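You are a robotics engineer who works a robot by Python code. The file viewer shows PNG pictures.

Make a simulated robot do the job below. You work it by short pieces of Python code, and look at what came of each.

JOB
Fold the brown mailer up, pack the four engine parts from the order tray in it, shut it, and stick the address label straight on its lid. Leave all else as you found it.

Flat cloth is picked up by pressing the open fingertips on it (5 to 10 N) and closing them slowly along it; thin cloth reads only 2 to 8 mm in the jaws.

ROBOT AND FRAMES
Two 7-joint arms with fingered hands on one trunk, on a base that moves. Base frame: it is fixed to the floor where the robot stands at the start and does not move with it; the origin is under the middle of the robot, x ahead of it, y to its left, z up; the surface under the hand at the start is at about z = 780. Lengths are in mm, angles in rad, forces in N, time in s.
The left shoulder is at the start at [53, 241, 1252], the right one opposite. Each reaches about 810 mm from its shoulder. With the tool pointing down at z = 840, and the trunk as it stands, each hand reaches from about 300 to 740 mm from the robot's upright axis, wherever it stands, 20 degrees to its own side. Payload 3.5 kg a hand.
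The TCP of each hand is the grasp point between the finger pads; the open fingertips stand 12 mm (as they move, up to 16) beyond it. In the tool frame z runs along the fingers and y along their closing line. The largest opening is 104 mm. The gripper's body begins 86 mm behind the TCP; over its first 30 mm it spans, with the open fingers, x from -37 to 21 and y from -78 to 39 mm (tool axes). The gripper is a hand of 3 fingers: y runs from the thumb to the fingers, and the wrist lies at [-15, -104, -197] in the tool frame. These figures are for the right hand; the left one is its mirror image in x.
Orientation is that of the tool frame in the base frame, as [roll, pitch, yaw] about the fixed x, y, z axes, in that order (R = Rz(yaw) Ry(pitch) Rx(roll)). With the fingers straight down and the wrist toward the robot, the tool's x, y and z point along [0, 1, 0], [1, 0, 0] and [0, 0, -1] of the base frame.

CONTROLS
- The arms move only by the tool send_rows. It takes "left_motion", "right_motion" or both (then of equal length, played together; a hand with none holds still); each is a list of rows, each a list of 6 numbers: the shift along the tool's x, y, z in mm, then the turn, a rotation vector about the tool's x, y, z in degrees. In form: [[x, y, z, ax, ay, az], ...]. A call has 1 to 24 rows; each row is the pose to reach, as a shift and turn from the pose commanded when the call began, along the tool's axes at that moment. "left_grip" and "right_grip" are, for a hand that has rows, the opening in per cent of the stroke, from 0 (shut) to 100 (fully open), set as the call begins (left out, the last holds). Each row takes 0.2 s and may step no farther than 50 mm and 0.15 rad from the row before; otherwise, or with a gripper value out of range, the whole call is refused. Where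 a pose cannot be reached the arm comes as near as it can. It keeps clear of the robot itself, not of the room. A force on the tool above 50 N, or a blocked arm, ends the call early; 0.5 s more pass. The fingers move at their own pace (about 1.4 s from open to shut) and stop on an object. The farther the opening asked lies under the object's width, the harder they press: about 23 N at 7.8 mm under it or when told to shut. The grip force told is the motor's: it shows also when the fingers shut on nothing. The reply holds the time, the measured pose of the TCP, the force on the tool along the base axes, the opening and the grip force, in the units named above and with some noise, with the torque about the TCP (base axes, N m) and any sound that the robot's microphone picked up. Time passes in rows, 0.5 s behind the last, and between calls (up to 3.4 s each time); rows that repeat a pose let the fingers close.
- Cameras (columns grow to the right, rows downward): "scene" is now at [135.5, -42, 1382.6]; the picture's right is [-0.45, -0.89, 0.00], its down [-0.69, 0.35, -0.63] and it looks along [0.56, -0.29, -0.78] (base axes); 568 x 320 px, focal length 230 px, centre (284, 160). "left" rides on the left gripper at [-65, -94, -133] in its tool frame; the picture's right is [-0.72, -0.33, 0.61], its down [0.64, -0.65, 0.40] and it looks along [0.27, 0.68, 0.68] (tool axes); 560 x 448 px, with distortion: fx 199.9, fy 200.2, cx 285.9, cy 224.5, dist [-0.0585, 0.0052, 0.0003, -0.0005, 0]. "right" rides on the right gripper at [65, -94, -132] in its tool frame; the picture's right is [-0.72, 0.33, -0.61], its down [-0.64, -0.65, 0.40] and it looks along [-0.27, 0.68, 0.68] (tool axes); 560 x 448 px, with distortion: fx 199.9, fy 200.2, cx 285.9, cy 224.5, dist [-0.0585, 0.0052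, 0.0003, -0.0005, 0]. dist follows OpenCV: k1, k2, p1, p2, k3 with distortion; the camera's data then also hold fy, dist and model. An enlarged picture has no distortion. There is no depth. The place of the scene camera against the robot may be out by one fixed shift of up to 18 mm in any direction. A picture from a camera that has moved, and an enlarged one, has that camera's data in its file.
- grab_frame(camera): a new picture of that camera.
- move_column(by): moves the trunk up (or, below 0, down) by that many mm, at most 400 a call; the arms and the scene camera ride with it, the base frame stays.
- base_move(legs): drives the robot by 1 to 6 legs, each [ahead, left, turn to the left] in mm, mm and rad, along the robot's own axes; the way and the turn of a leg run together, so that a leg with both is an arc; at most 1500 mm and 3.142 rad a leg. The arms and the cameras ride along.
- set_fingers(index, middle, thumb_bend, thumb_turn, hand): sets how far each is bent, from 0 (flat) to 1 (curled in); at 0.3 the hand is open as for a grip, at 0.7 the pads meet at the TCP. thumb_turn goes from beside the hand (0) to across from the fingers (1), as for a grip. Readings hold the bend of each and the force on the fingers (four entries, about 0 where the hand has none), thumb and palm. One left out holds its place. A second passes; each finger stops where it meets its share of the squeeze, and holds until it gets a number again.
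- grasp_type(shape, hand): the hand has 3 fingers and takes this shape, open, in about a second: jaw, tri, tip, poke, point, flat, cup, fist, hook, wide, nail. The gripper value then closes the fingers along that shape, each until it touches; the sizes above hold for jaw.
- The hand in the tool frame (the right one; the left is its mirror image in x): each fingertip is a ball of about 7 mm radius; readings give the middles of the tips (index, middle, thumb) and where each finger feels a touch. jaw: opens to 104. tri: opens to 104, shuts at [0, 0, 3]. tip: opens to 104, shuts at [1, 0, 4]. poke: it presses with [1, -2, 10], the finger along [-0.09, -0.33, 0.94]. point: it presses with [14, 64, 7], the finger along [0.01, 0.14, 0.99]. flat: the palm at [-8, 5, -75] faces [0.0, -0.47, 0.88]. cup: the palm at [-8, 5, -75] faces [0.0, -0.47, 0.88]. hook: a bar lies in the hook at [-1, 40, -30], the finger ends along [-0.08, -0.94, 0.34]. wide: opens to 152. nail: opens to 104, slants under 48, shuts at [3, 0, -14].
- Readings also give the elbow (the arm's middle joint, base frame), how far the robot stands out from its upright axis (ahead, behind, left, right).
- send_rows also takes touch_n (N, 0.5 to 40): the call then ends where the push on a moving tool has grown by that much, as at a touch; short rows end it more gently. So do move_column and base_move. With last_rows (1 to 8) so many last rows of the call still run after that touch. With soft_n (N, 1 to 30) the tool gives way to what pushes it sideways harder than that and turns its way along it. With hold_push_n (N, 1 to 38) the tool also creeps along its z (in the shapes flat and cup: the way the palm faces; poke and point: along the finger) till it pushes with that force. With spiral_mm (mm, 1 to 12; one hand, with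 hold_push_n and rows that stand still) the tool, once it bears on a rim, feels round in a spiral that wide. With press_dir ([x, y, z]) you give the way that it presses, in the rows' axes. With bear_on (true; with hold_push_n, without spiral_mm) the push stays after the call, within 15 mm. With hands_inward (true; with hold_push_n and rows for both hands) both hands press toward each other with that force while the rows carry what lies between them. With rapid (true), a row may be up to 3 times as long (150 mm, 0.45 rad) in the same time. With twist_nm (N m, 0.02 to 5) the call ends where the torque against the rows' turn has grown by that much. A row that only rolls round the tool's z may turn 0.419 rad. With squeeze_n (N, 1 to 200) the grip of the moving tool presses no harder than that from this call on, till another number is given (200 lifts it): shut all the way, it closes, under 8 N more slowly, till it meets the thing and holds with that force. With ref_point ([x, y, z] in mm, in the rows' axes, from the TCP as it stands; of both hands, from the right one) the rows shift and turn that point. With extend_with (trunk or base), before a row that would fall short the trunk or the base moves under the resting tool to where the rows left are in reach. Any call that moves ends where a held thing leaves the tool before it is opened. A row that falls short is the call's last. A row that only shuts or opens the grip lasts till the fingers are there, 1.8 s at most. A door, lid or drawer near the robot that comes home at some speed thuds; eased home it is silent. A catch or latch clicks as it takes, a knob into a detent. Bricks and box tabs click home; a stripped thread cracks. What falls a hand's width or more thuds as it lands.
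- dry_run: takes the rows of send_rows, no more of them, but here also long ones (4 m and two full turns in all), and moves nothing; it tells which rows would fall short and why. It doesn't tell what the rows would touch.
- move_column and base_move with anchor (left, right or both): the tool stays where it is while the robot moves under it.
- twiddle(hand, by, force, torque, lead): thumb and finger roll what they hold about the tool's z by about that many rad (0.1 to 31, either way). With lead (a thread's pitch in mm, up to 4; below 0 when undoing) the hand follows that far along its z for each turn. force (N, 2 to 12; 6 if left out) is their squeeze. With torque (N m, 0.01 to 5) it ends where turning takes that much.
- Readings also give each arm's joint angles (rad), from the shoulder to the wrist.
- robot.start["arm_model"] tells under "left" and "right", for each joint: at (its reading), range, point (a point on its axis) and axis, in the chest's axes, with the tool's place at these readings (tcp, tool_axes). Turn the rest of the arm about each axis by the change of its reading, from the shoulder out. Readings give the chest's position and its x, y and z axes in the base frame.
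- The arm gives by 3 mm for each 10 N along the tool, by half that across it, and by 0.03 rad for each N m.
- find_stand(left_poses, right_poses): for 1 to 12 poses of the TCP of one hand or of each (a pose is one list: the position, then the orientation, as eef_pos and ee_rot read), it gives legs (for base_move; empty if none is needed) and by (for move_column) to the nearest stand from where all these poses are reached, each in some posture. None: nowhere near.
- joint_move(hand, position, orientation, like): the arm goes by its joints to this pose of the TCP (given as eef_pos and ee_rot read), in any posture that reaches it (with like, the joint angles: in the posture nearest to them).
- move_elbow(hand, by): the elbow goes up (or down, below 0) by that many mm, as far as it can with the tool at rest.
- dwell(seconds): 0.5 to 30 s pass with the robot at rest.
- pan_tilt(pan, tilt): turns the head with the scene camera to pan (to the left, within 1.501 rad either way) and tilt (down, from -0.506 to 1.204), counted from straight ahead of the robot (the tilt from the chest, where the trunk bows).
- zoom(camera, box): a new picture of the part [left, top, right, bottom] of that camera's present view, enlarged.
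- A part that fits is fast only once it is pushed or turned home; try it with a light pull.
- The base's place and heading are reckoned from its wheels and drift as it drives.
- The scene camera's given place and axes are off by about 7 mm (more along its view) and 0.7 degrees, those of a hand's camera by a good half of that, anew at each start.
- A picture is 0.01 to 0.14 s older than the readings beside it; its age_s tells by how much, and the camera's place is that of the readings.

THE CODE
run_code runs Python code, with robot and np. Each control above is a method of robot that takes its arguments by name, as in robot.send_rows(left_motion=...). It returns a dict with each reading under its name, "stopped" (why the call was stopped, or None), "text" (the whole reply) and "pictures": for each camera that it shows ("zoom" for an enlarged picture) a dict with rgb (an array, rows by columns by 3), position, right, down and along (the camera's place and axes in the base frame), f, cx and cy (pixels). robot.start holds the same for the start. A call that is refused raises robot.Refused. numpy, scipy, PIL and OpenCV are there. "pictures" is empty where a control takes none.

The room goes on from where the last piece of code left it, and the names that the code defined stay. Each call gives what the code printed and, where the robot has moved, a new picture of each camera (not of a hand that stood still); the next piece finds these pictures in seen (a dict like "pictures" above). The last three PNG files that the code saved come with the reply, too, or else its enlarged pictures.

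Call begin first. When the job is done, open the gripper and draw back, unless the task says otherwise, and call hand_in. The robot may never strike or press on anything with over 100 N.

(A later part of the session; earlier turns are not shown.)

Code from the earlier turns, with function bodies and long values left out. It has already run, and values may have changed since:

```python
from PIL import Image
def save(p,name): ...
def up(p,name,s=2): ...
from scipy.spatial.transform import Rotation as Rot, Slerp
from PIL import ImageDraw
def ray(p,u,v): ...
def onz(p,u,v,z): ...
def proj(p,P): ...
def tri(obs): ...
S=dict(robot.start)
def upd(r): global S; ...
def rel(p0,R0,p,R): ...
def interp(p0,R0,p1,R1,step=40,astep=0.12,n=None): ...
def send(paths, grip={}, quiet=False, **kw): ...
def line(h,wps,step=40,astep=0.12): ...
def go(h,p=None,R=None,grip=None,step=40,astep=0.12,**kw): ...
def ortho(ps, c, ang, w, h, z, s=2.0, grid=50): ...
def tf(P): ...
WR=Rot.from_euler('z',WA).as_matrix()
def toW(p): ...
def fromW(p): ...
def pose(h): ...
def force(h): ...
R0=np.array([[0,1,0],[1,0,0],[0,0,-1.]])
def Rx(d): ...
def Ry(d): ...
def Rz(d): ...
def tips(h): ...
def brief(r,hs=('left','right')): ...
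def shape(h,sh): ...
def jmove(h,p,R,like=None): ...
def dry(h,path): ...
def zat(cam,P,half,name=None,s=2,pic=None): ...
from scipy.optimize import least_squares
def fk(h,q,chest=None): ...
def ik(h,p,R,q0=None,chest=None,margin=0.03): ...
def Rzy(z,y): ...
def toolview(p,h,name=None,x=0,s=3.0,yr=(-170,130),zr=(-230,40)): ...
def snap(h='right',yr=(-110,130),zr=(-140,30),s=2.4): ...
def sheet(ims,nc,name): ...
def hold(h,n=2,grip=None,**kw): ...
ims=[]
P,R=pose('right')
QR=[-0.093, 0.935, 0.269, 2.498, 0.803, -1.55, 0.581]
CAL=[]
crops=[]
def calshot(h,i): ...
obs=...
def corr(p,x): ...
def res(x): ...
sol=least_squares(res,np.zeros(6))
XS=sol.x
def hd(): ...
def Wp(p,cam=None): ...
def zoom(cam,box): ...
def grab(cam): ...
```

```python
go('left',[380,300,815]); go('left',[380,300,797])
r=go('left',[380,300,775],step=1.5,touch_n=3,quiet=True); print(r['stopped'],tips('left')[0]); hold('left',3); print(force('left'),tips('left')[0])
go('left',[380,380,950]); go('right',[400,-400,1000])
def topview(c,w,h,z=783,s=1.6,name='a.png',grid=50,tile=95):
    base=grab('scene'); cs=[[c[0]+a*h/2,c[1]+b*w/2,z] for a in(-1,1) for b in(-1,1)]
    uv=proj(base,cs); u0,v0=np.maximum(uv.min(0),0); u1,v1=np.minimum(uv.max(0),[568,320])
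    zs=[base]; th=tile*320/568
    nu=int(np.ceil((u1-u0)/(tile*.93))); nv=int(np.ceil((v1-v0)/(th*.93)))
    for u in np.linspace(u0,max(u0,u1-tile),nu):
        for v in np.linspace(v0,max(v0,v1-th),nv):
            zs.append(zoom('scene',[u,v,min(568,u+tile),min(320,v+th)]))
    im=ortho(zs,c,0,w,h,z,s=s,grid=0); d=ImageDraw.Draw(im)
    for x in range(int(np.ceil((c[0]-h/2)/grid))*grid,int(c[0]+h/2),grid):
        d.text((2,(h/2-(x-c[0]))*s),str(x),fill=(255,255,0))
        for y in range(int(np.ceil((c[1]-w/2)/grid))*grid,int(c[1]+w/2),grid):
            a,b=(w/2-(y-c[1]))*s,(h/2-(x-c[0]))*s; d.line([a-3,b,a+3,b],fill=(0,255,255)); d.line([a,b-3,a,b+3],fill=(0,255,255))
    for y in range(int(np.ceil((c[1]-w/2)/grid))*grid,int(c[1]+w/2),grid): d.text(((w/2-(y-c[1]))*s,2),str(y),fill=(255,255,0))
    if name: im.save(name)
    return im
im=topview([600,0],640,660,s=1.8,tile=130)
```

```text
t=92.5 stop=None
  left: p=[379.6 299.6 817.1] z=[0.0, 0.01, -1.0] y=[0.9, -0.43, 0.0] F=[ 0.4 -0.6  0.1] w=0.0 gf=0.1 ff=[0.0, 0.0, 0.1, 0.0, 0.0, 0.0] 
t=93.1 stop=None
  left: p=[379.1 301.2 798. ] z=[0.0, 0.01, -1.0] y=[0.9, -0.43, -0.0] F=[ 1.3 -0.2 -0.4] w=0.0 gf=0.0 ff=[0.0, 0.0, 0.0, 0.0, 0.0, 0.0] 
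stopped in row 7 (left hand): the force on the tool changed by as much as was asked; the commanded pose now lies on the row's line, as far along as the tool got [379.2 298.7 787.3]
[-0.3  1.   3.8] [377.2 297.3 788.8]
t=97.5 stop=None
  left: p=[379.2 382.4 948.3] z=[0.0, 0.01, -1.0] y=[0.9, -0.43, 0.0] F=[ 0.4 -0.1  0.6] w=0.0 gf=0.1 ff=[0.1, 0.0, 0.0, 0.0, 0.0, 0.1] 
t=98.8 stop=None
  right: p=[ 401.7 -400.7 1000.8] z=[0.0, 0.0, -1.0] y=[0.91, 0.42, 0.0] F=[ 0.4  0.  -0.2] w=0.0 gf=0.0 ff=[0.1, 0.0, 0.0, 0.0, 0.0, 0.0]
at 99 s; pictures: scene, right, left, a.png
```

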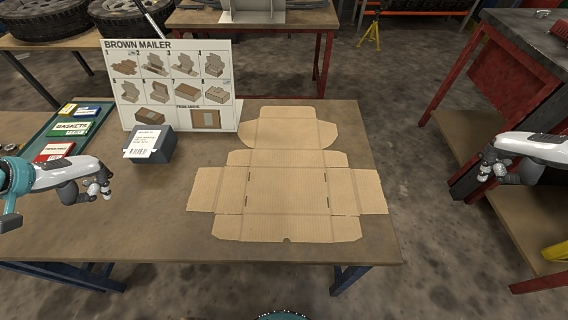

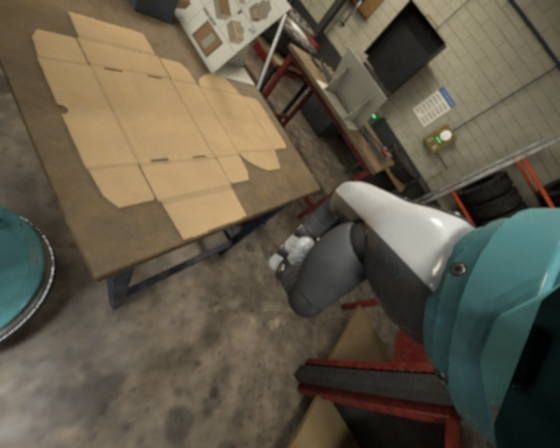

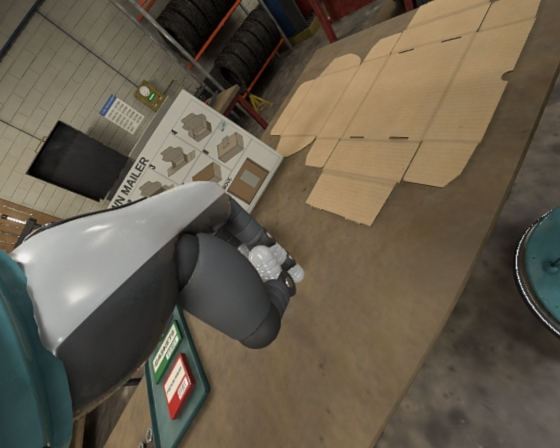

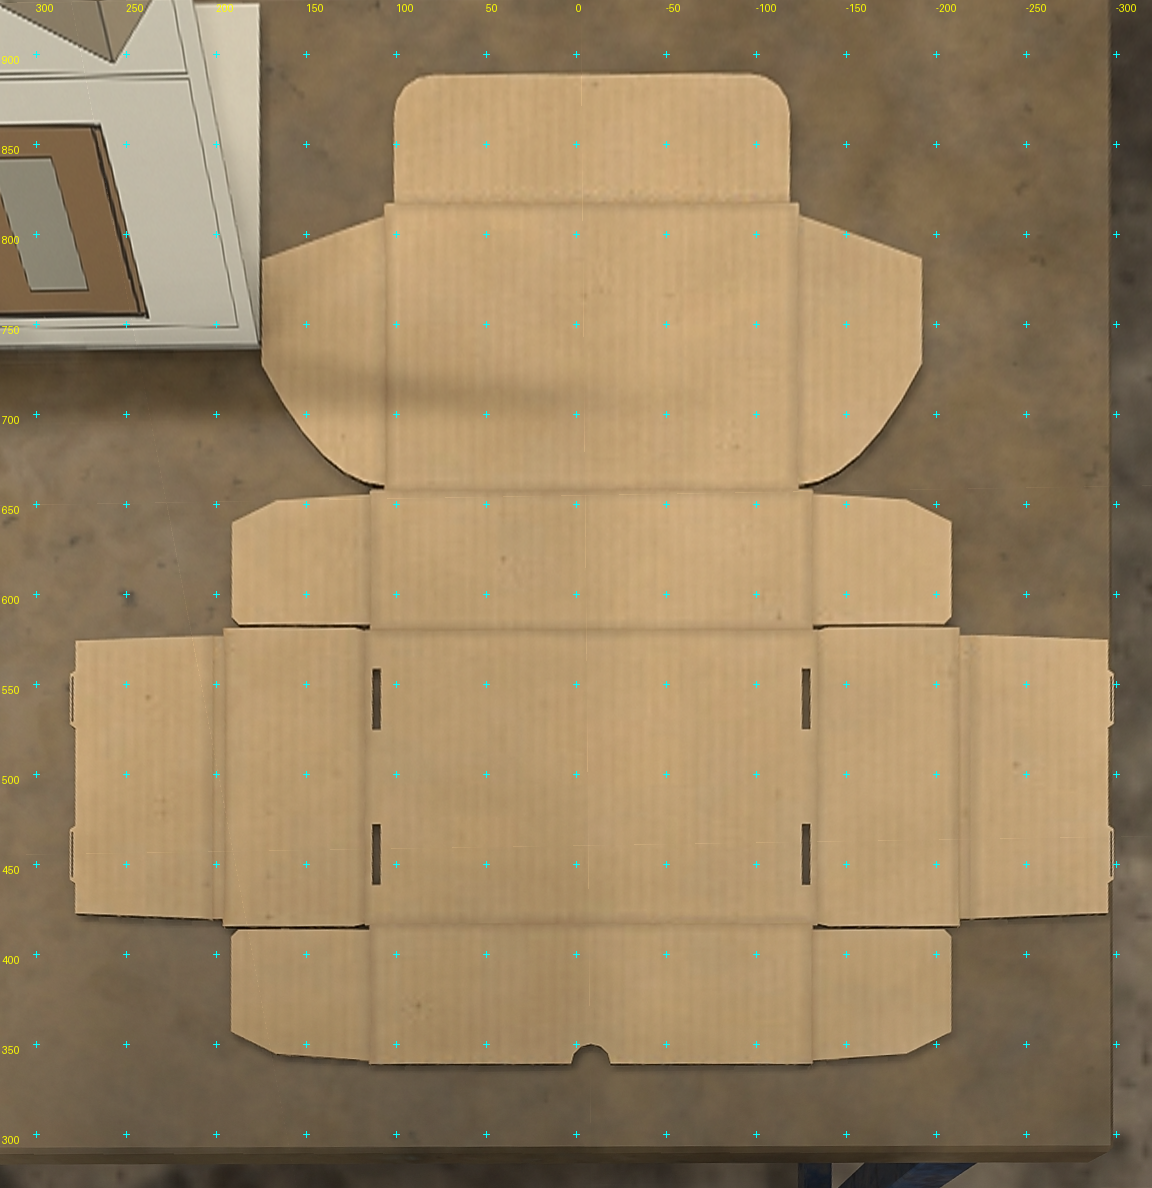

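```python
def fingers(h,**k):
    r=upd(robot.set_fingers(hand=h,**k)); print(h,S[h+'_fingertips'],S[h+'_bend']); return r
shape('right','nail'); hold('right',1,40); print(S['right_fingertips'])
fingers('right',index=0.92)
send({'right':line('right',[([350,-80,860],Rz(0)@R0)]),'left':line('left',[([480,80,860],Rz(-45)@R0)])})
go('left',[480,80,800])
r=hold('left',5,hold_push_n=6,bear_on=True); brief(r,['left'])
go('right',[350,-80,790]); print(tips('right'))
r=go('right',[350,-80,765],step=1.5,touch_n=2); print(tips('right'))
zat('right',tips('right')[2],70,'a.png'); zat('left',tips('right')[2],50,'b.png')
```

```text
[[0.9, 27.7, -13.7], [-7.7, -3.2, -47.5], [1.1, -28.8, -15.1]]
right [[5.9, -3.1, -32.2], [-7.7, -3.2, -47.5], [1.1, -28.8, -15.1]] [0.84, 0.93, 0.41, 1.0]
t=105.4 stop=None
  right: p=[345.7 -77.4 860.5] z=[0.0, 0.0, -1.0] y=[1.0, 0.0, 0.0] F=[-0.4 -1.4 -0.5] w=16.2 gf=0.0 ff=[0.0, 0.0, 0.0, 0.0, 0.1, 0.1]
  left: p=[484.7  77.2 861.4] z=[0.0, 0.0, -1.0] y=[0.71, -0.71, -0.0] F=[ 1.1 -0.4  0.6] w=0.0 gf=0.0 ff=[0.0, 0.0, 0.0, 0.0, 0.0, 0.0] 
t=106.4 stop=None
  left: p=[480.1  80.6 799.3] z=[0.0, 0.0, -1.0] y=[0.71, -0.71, -0.0] F=[ 0.2 -0.7 -0.1] w=0.0 gf=0.0 ff=[0.1, 0.0, 0.1, 0.0, 0.1, 0.0] 
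t=107.9 stop=None
  left: p=[481.1  82.5 793.8] z=[0.0, -0.01, -1.0] y=[0.71, -0.71, 0.01] F=[ 1.3 -0.7  8.4] w=0.0 gf=0.0 ff=[8.0, 0.1, 0.0, 0.0, 0.0, 0.1] 
t=108.9 stop=None
  right: p=[350.6 -82.4 788.9] z=[0.0, 0.0, -1.0] y=[1.0, 0.0, 0.0] F=[-0.1 -0.8  0.7] w=16.2 gf=0.1 ff=[0.0, 0.1, 0.0, 0.0, 0.1, 0.0] 
[[335.3 -77.7 831.5]
 [347.3 -90.1 836.4]
 [321.8 -81.4 803.9]]
t=112.2 stop=stopped in row 14 (right hand): the force on the tool changed by as much as was asked; the commanded pose now lies on the row's line, as far along as the tool got
  right: p=[351.5 -79.8 772.5] z=[0.0, 0.0, -1.0] y=[1.0, 0.0, 0.0] F=[-0.6  0.3 -0.4] w=15.9 gf=0.5 ff=[0.0, 0.0, 0.1, 0.0, 0.0, 0.0] ["stopped in row 14 (right hand): the force on the tool changed by as much as was asked; the commanded pose now lies on the row's line, as far along as the tool got"]
[[336.1 -75.1 815.1]
 [348.2 -87.6 820. ]
 [322.6 -78.8 787.5]]
at 112 s; pictures: scene, right, left, a.png, b.png
```

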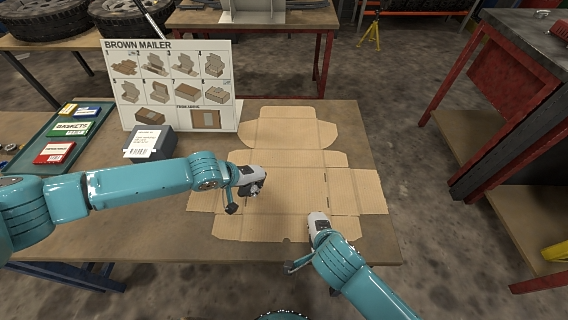

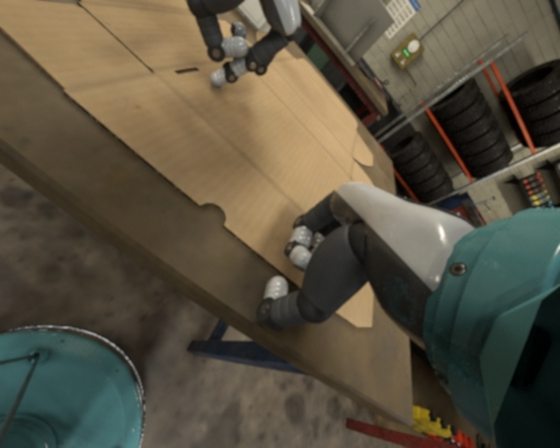

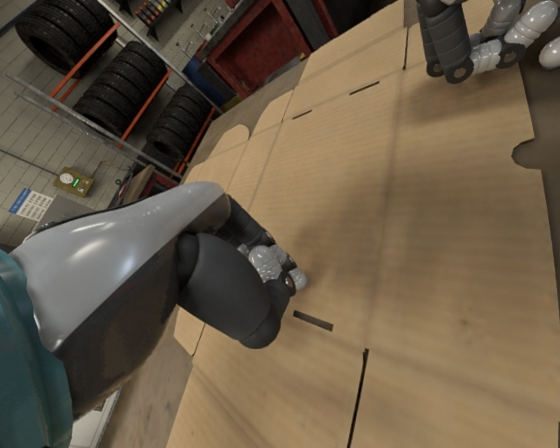

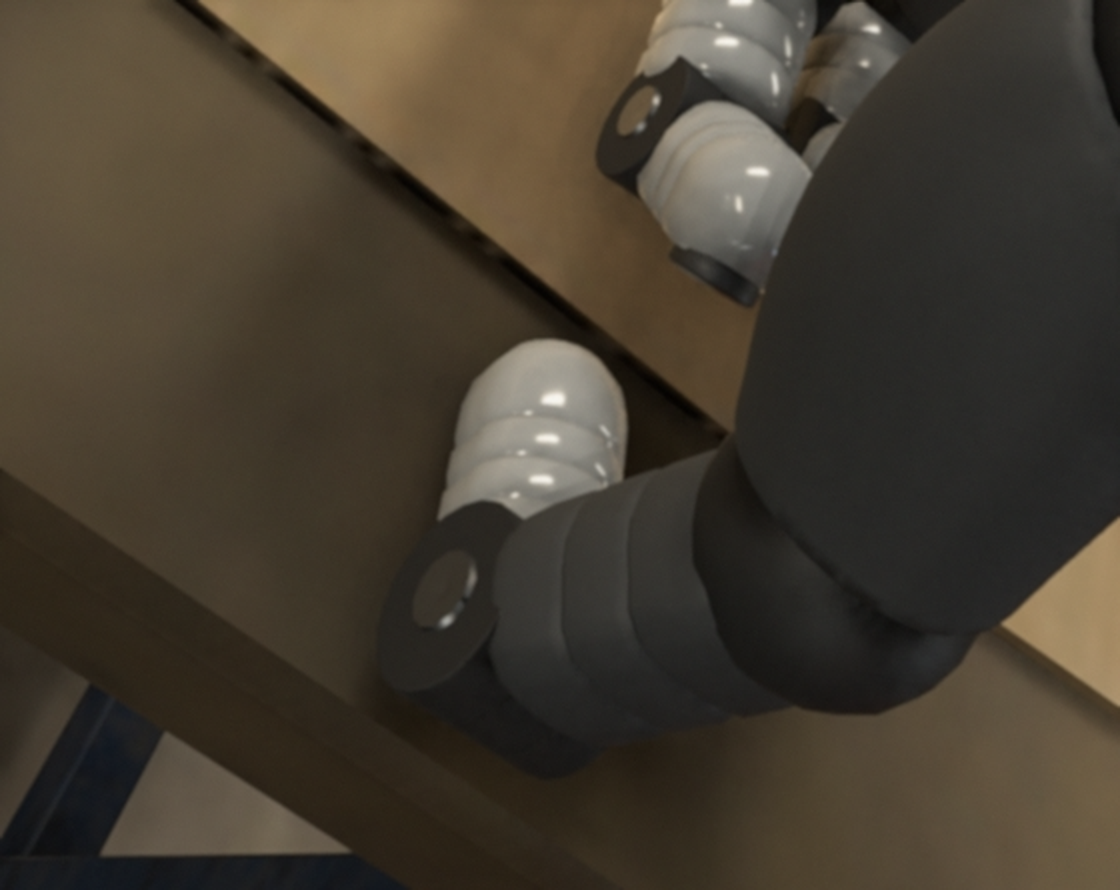

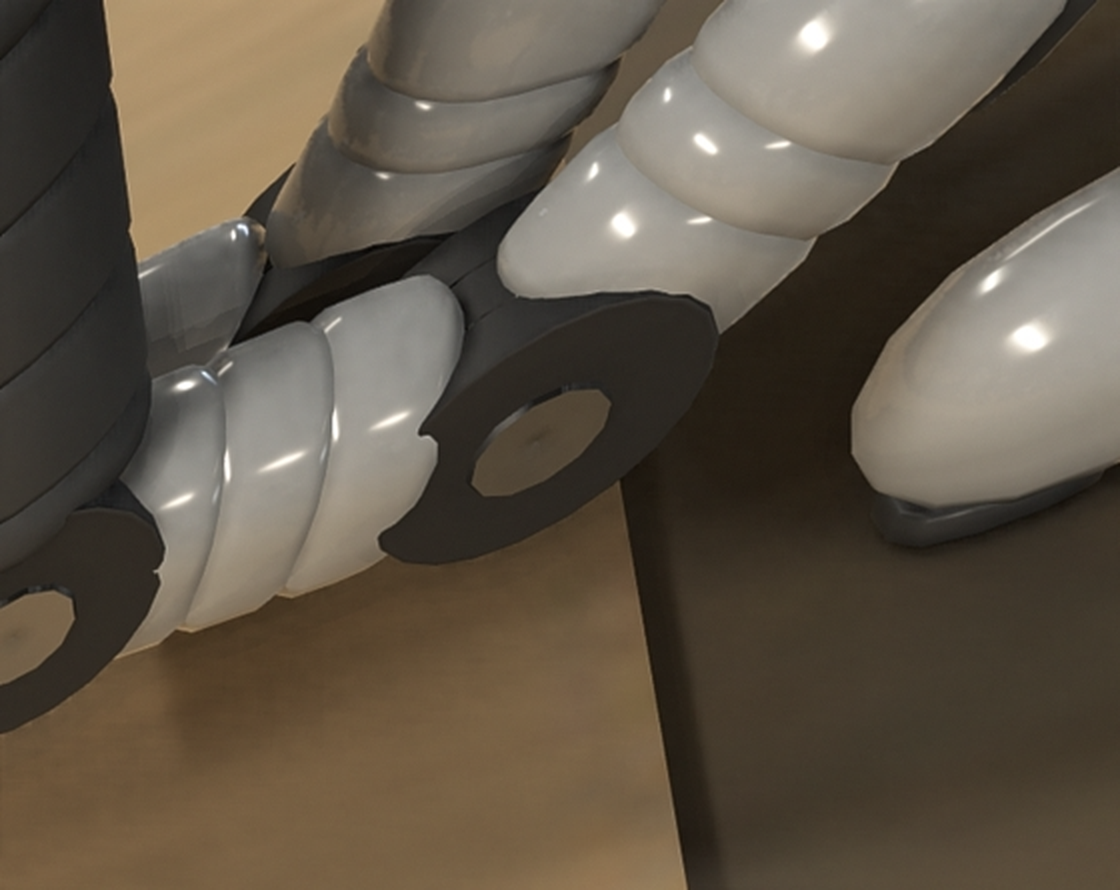

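```python
p,R=pose('right')
r=send({'right':[(p+[d,0,0],R0) for d in (0,0,2,4,6,8,10,12,12,12)]},hold_push_n=1.5); print(tips('right')[2])
zat('left',tips('right')[2],50,'a.png')
p,R=pose('right')
r=send({'right':[(p+[d,0,0],R0) for d in (0,1,2,3,4,4,4)]},hold_push_n=1.5); print(tips('right')[2])
zat('left',tips('right')[2],50,'b.png'); zat('right',tips('right')[2],60,'c.png')
```

```text
t=114.7 stop=None
  right: p=[362.6 -79.  772.4] z=[-0.0, -0.0, -1.0] y=[1.0, -0.01, -0.0] F=[-0.7 -0.8  0.1] w=16.0 gf=0.8 ff=[0.1, 0.1, 0.0, 0.1, 0.8, 0.0] 
[333.9 -77.7 787.6]
t=116.7 stop=None
  right: p=[367.2 -80.1 774. ] z=[-0.0, -0.0, -1.0] y=[1.0, 0.0, -0.0] F=[-2.6 -0.6 -0.1] w=16.4 gf=1.6 ff=[0.0, 0.0, 0.0, 0.0, 2.7, 0.1] 
[337.3 -79.5 788.6]
at 117 s; pictures: scene, right, left, a.png, b.png, c.png
```

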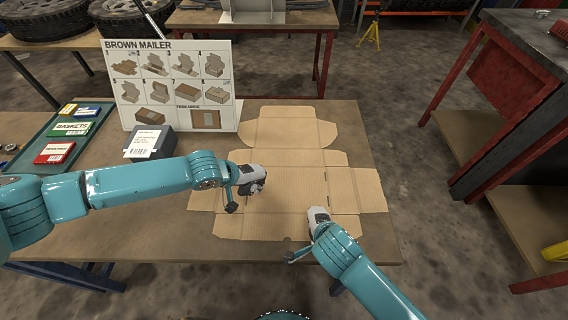

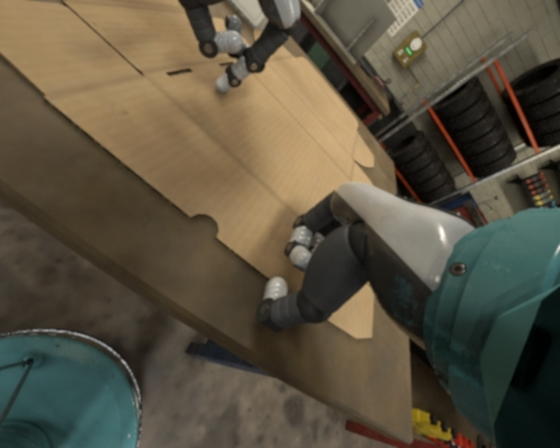

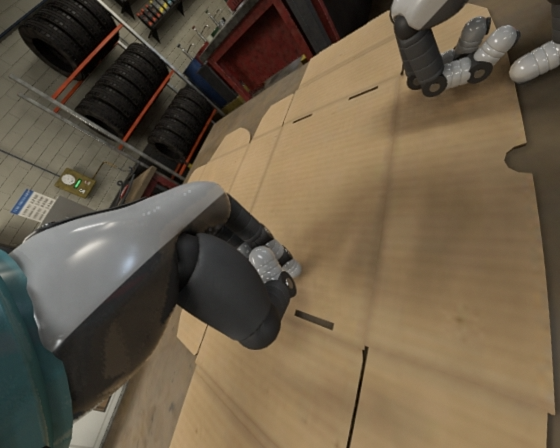

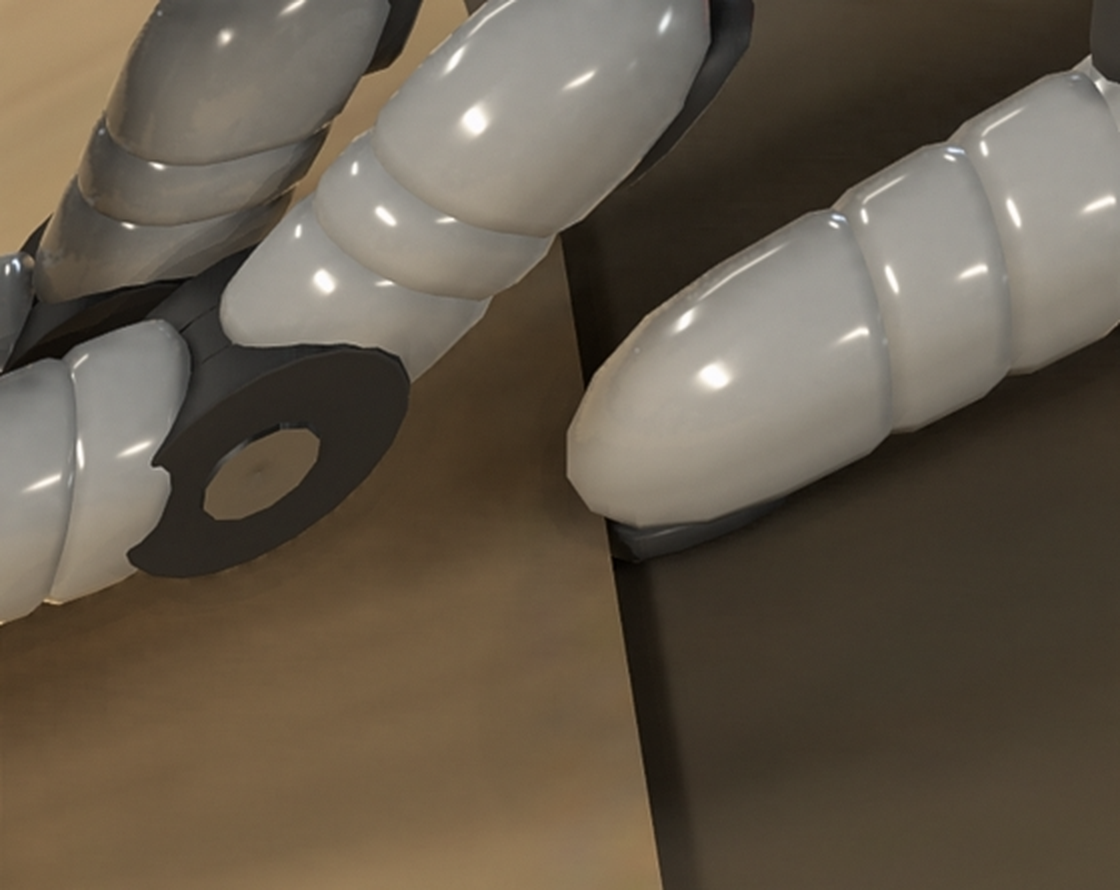

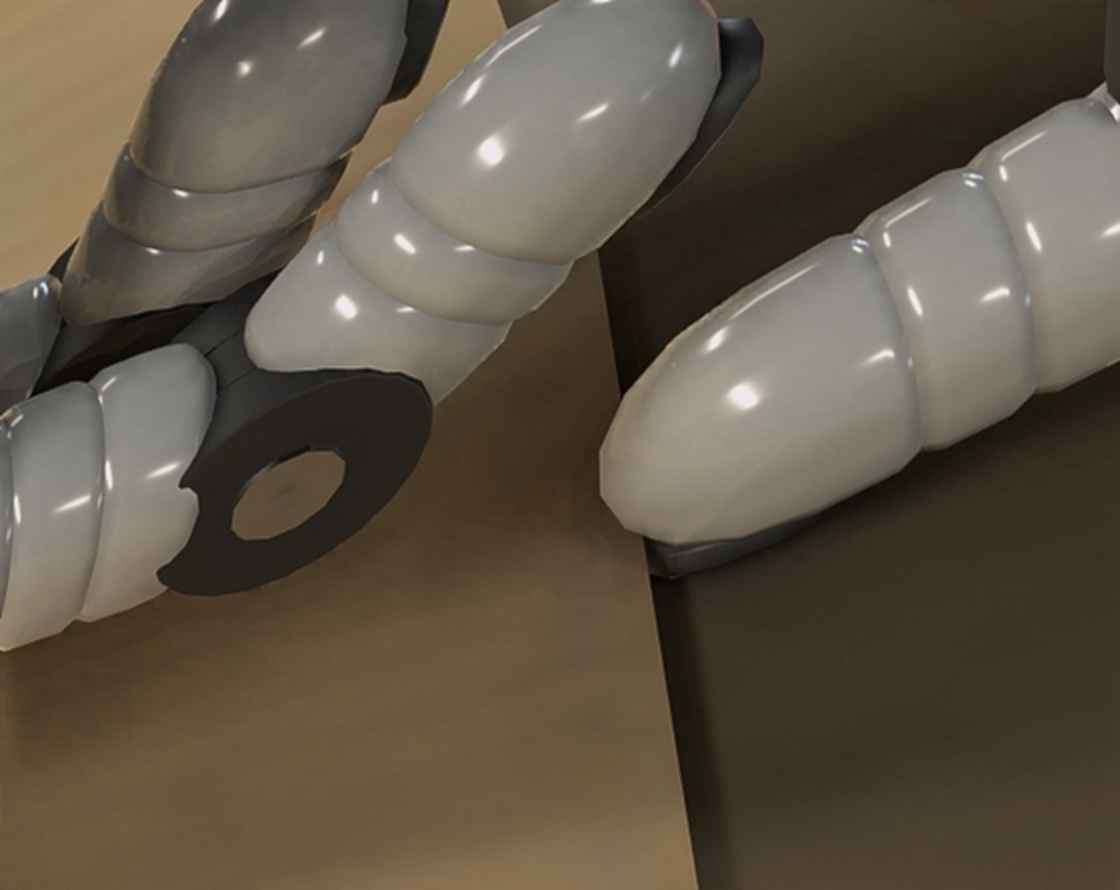

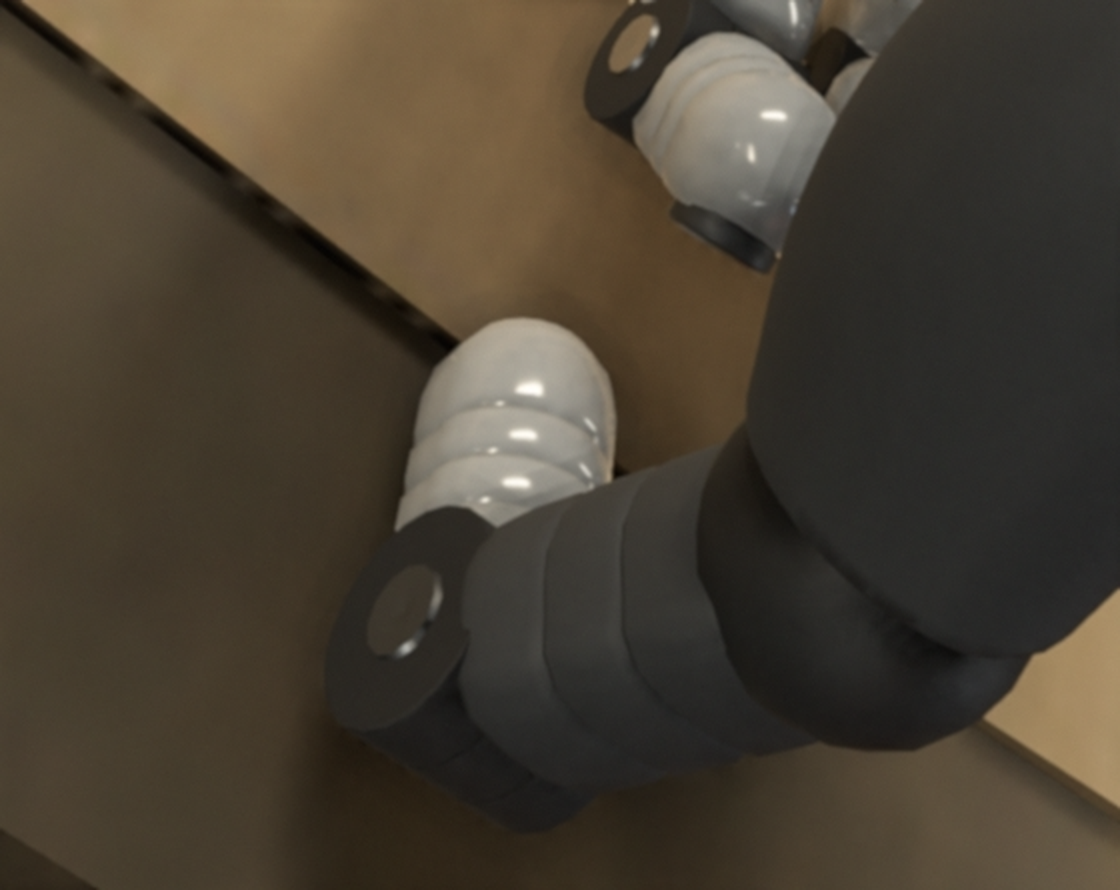

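```python
p,R=pose('right')
r=send({'right':[(p+[d*d/150+0.5,0,d],R0) for d in (1,2,4,6,9,12,15,15,15)]}); print(tips('right')[2])
zat('left',tips('right')[2],70,'b.png'); zat('right',tips('right')[2],90,'c.png')
```

```text
t=119.0 stop=None
  right: p=[369.4 -80.3 787.9] z=[0.01, 0.0, -1.0] y=[1.0, 0.0, 0.01] F=[-0.3  0.1  0.3] w=16.3 gf=0.1 ff=[0.1, 0.0, 0.0, 0.1, 0.1, 0.1] 
[340.3 -79.3 802.7]
at 119 s; pictures: scene, right, b.png, c.png
```

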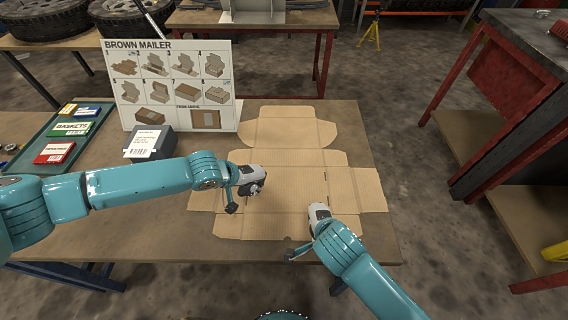

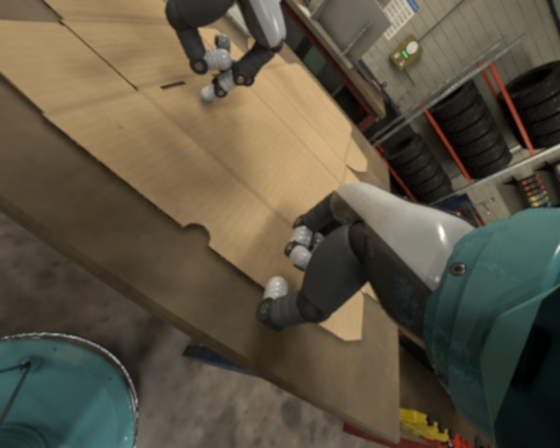

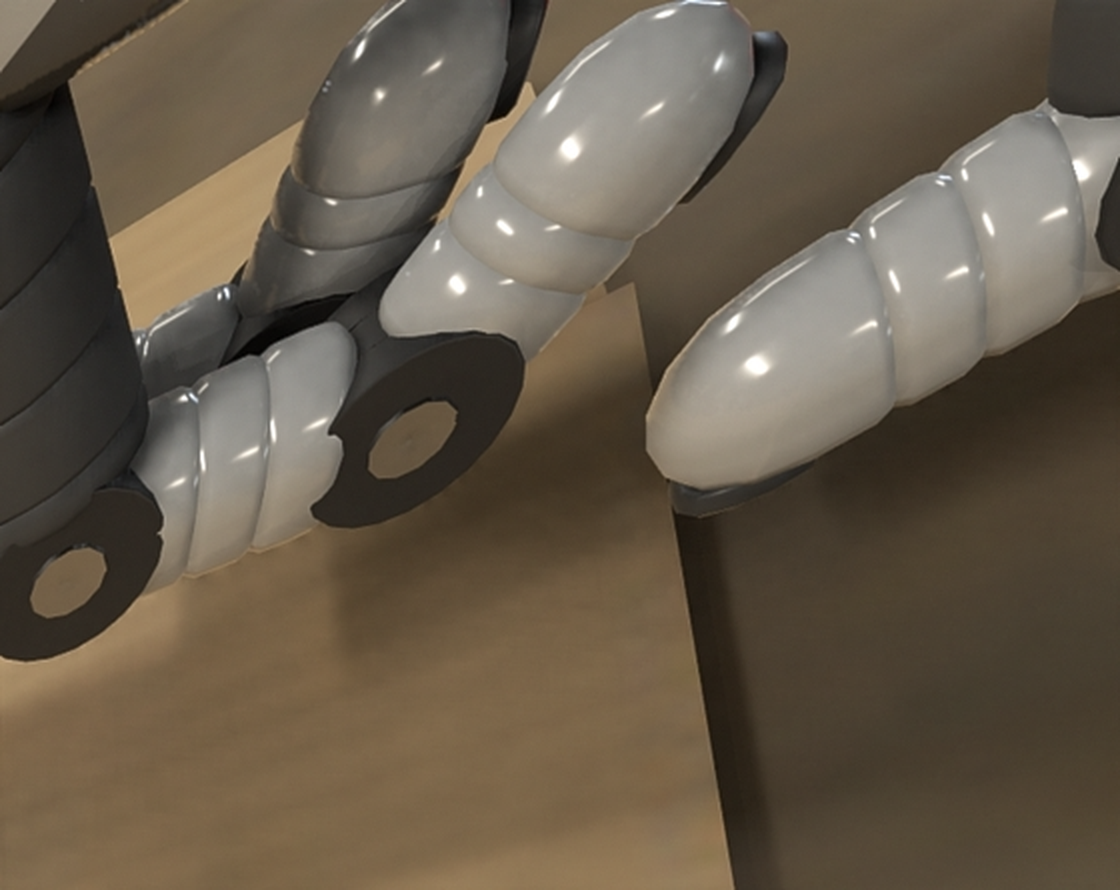

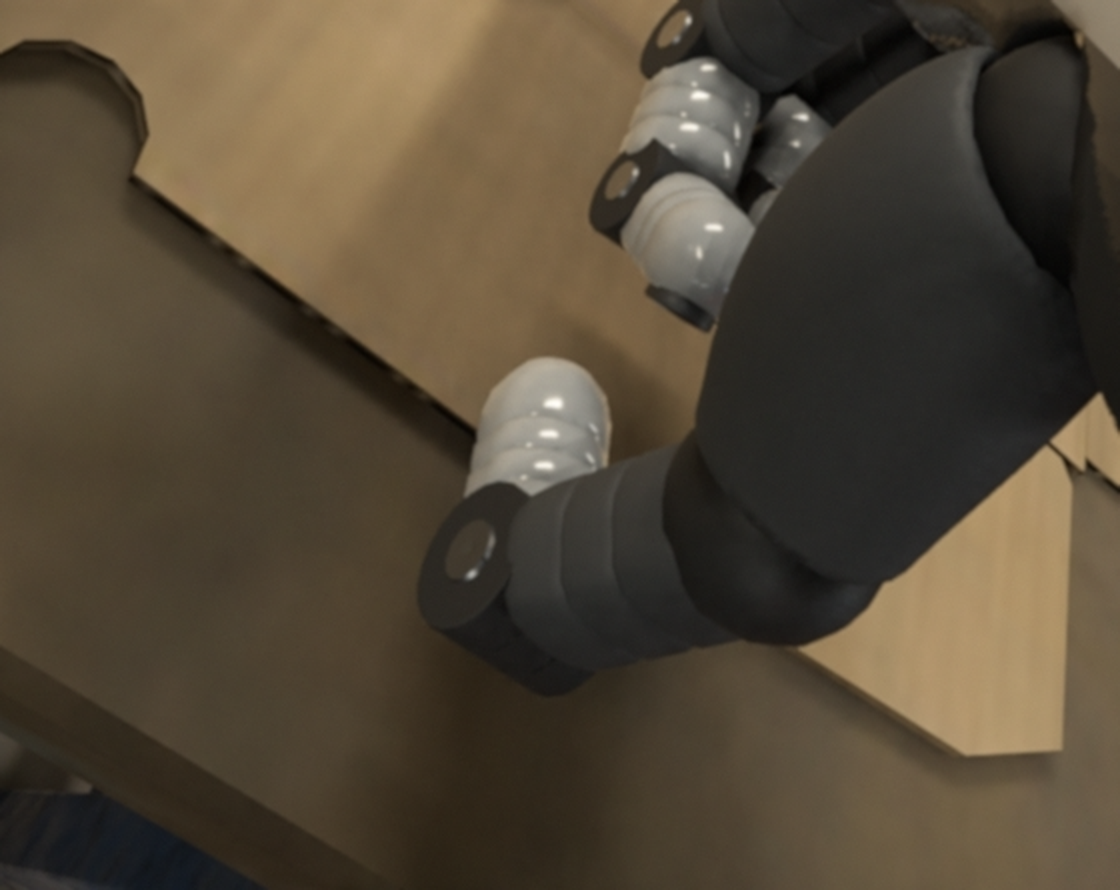

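```python
go('right',[330,-60,830])
go('left',[480,80,850]); shape('left','jaw')
RL=Rz(-60)@R0
go('left',[520,20,830],RL,grip=100); go('left',[520,20,800],RL); print(tips('left'))
r=hold('left',6,hold_push_n=8); brief(r,['left']); print(tips('left'))
p,R=pose('left')
path=interp(p,R,p+[-10,-20,0],Rz(-1.0)@R,n=8)
r=send({'left':path+[path[-1]]*2},hold_push_n=8,bear_on=True)
go('right',[300,-200,900])
im=topview([580,-20],640,660,s=1.6,tile=190)
```

```text
t=120.0 stop=None
  right: p=[328.6 -59.7 831.1] z=[0.01, -0.0, -1.0] y=[1.0, 0.0, 0.01] F=[ 0.5 -0.8  0.3] w=16.3 gf=0.1 ff=[0.0, 0.0, 0.1, 0.1, 0.0, 0.1] 
t=120.9 stop=None
  left: p=[481.6  80.2 847.9] z=[-0.0, -0.0, -1.0] y=[0.71, -0.71, -0.0] F=[-0.4  0.5 -0.4] w=0.0 gf=0.1 ff=[0.0, 0.0, 0.0, 0.2, 0.0, 0.1] 
t=123.3 stop=None
  left: p=[518.2  19.3 829.6] z=[0.0, 0.0, -1.0] y=[0.51, -0.86, -0.0] F=[0.4 0.2 0.6] w=97.4 gf=0.1 ff=[0.0, 0.1, 0.0, 0.0, 0.0, 0.0] 
t=124.4 stop=None
  left: p=[518.6  20.6 800. ] z=[0.0, -0.0, -1.0] y=[0.5, -0.87, 0.0] F=[-0.1  0.1  0.4] w=97.4 gf=0.0 ff=[0.0, 0.0, 0.0, 0.0, 0.1, 0.0] 
[[540.2 -30.4 795.6]
 [557.5 -25.1 796.2]
 [489.2  72.3 797.9]]
t=126.4 stop=None
  left: p=[519.9  19.7 794.1] z=[0.01, -0.02, -1.0] y=[0.5, -0.87, 0.02] F=[-2.1  2.4  8.2] w=97.0 gf=0.1 ff=[0.0, 8.0, 0.0, 0.1, 0.2, 0.0] 
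[[541.5 -31.3 790.9]
 [558.4 -25.1 791.1]
 [490.5  71.4 790.7]]
t=129.4 stop=None
  left: p=[511.9   1.3 792.6] z=[0.02, -0.02, -1.0] y=[0.49, -0.87, 0.02] F=[2.  2.4 9.3] w=93.9 gf=0.1 ff=[0.1, 7.4, 0.1, 0.0, 1.3, 0.0] 
t=131.0 stop=None
  right: p=[ 309.8 -163.1  881.8] z=[0.01, 0.0, -1.0] y=[1.0, 0.0, 0.01] F=[ 0.3 -0.4 -0.1] w=16.2 gf=0.1 ff=[0.0, 0.0, 0.1, 0.1, 0.0, 0.0] ['right hand out of reach, approached as far as the arm can: row 4 (row 4: joint 4 at its end (1 is at the shoulder); short by 42.0 mm and 0.0 rad)']
at 134 s; pictures: scene, right, left, a.png
```

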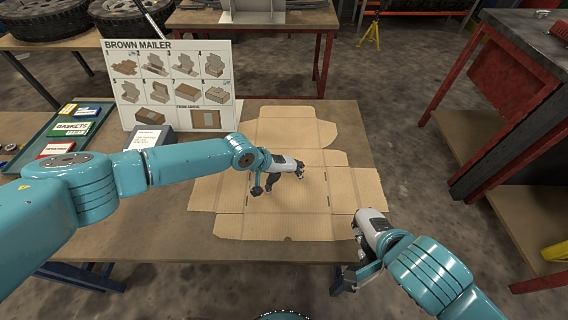

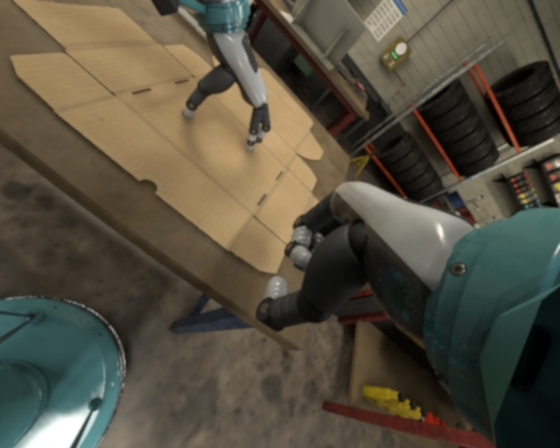

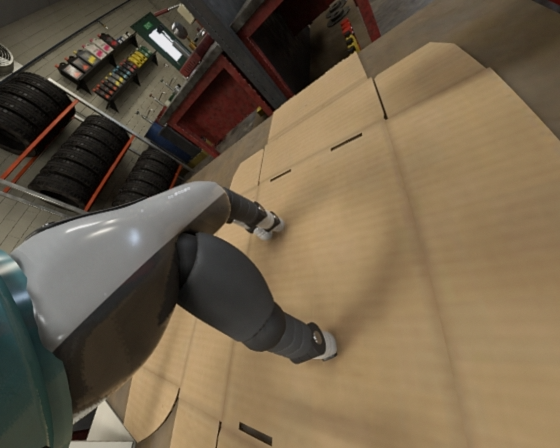

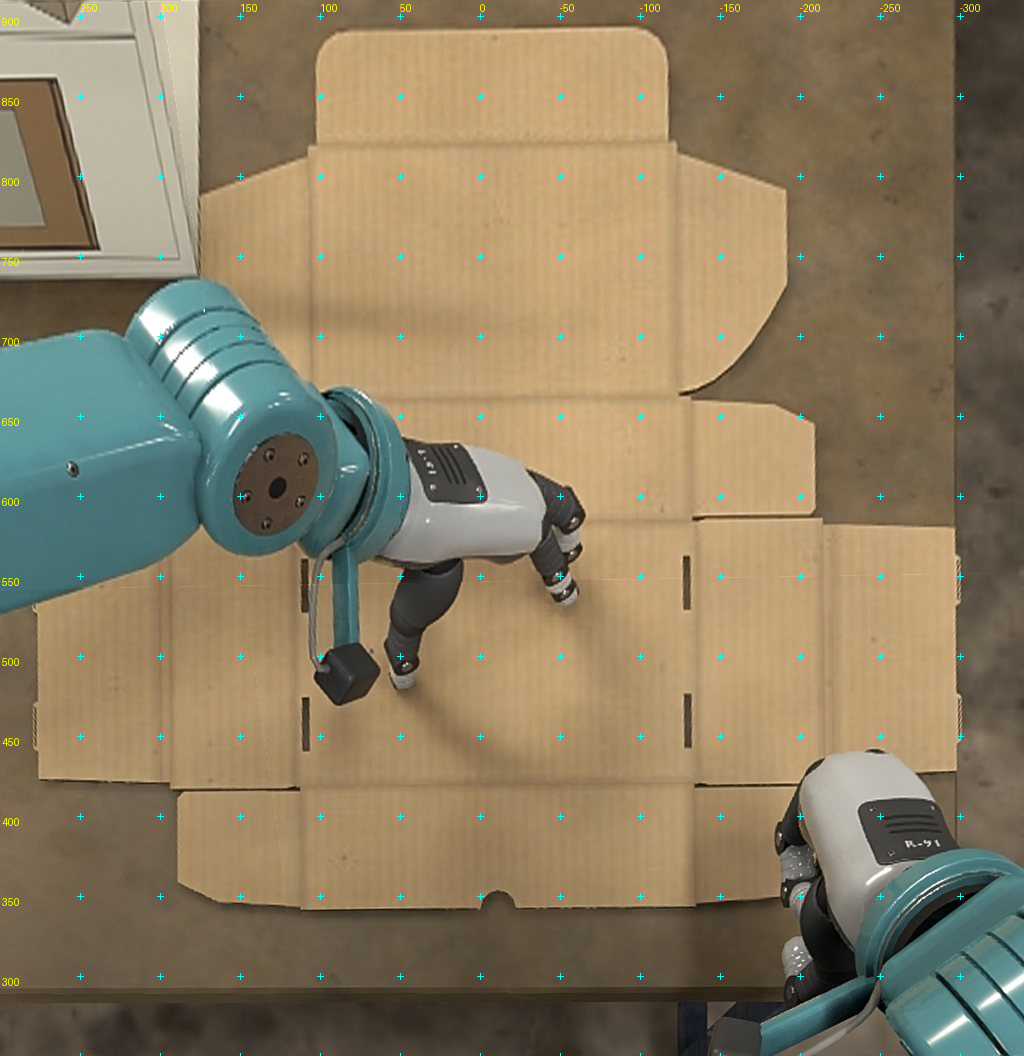

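```python
go('right',[352,-47,830],R0); go('right',[352,-47,782],R0)
r=go('right',[352,-47,765],R0,step=1.5,touch_n=2,quiet=True); print(tips('right')[2])
p,R=pose('right')
r=send({'right':[(p+[d,0,0],R0) for d in (0,0,3,6,9,12,14,16,17,18,18,18)]},hold_push_n=2); print(tips('right')[2])
zat('left',tips('right')[2],40,'a.png')
p,R=pose('right')
r=send({'right':[(p+[0,0,d],R0) for d in (0,0,0,1,2,4,6,8,10,12,14,16,16,16)]},hold_push_n=3,press_dir=[0,1,0]); print(tips('right')[2])
zat('left',tips('right')[2],40,'b.png')
```

```text
t=137.8 stop=None
  right: p=[352.  -48.3 828.6] z=[0.0, -0.0, -1.0] y=[1.0, -0.0, 0.0] F=[ 0.7  0.  -0.2] w=16.3 gf=0.1 ff=[0.0, 0.0, 0.0, 0.1, 0.1, 0.0] 
t=139.2 stop=None
  right: p=[351.6 -47.4 781.5] z=[-0.01, 0.0, -1.0] y=[1.0, 0.0, -0.01] F=[ 0.1 -0.2  0.1] w=16.2 gf=0.1 ff=[0.0, 0.0, 0.0, 0.1, 0.0, 0.0] 
[323.1 -45.5 787.4]
t=144.8 stop=None
  right: p=[368.2 -46.3 774.7] z=[-0.0, -0.0, -1.0] y=[1.0, -0.0, -0.0] F=[-5.4 -0.   2.1] w=17.1 gf=3.5 ff=[0.0, 0.1, 0.0, 0.0, 6.6, 0.0] 
[339.1 -45.7 789.7]
t=149.8 stop=None
  right: p=[372.5 -45.6 789. ] z=[0.0, 0.0, -1.0] y=[1.0, 0.01, 0.0] F=[ 0.1 -0.4 -0.4] w=16.1 gf=0.1 ff=[0.1, 0.0, 0.1, 0.0, 0.0, 0.1] 
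[342.9 -45.  803.5]
at 151 s; pictures: scene, right, a.png, b.png
```

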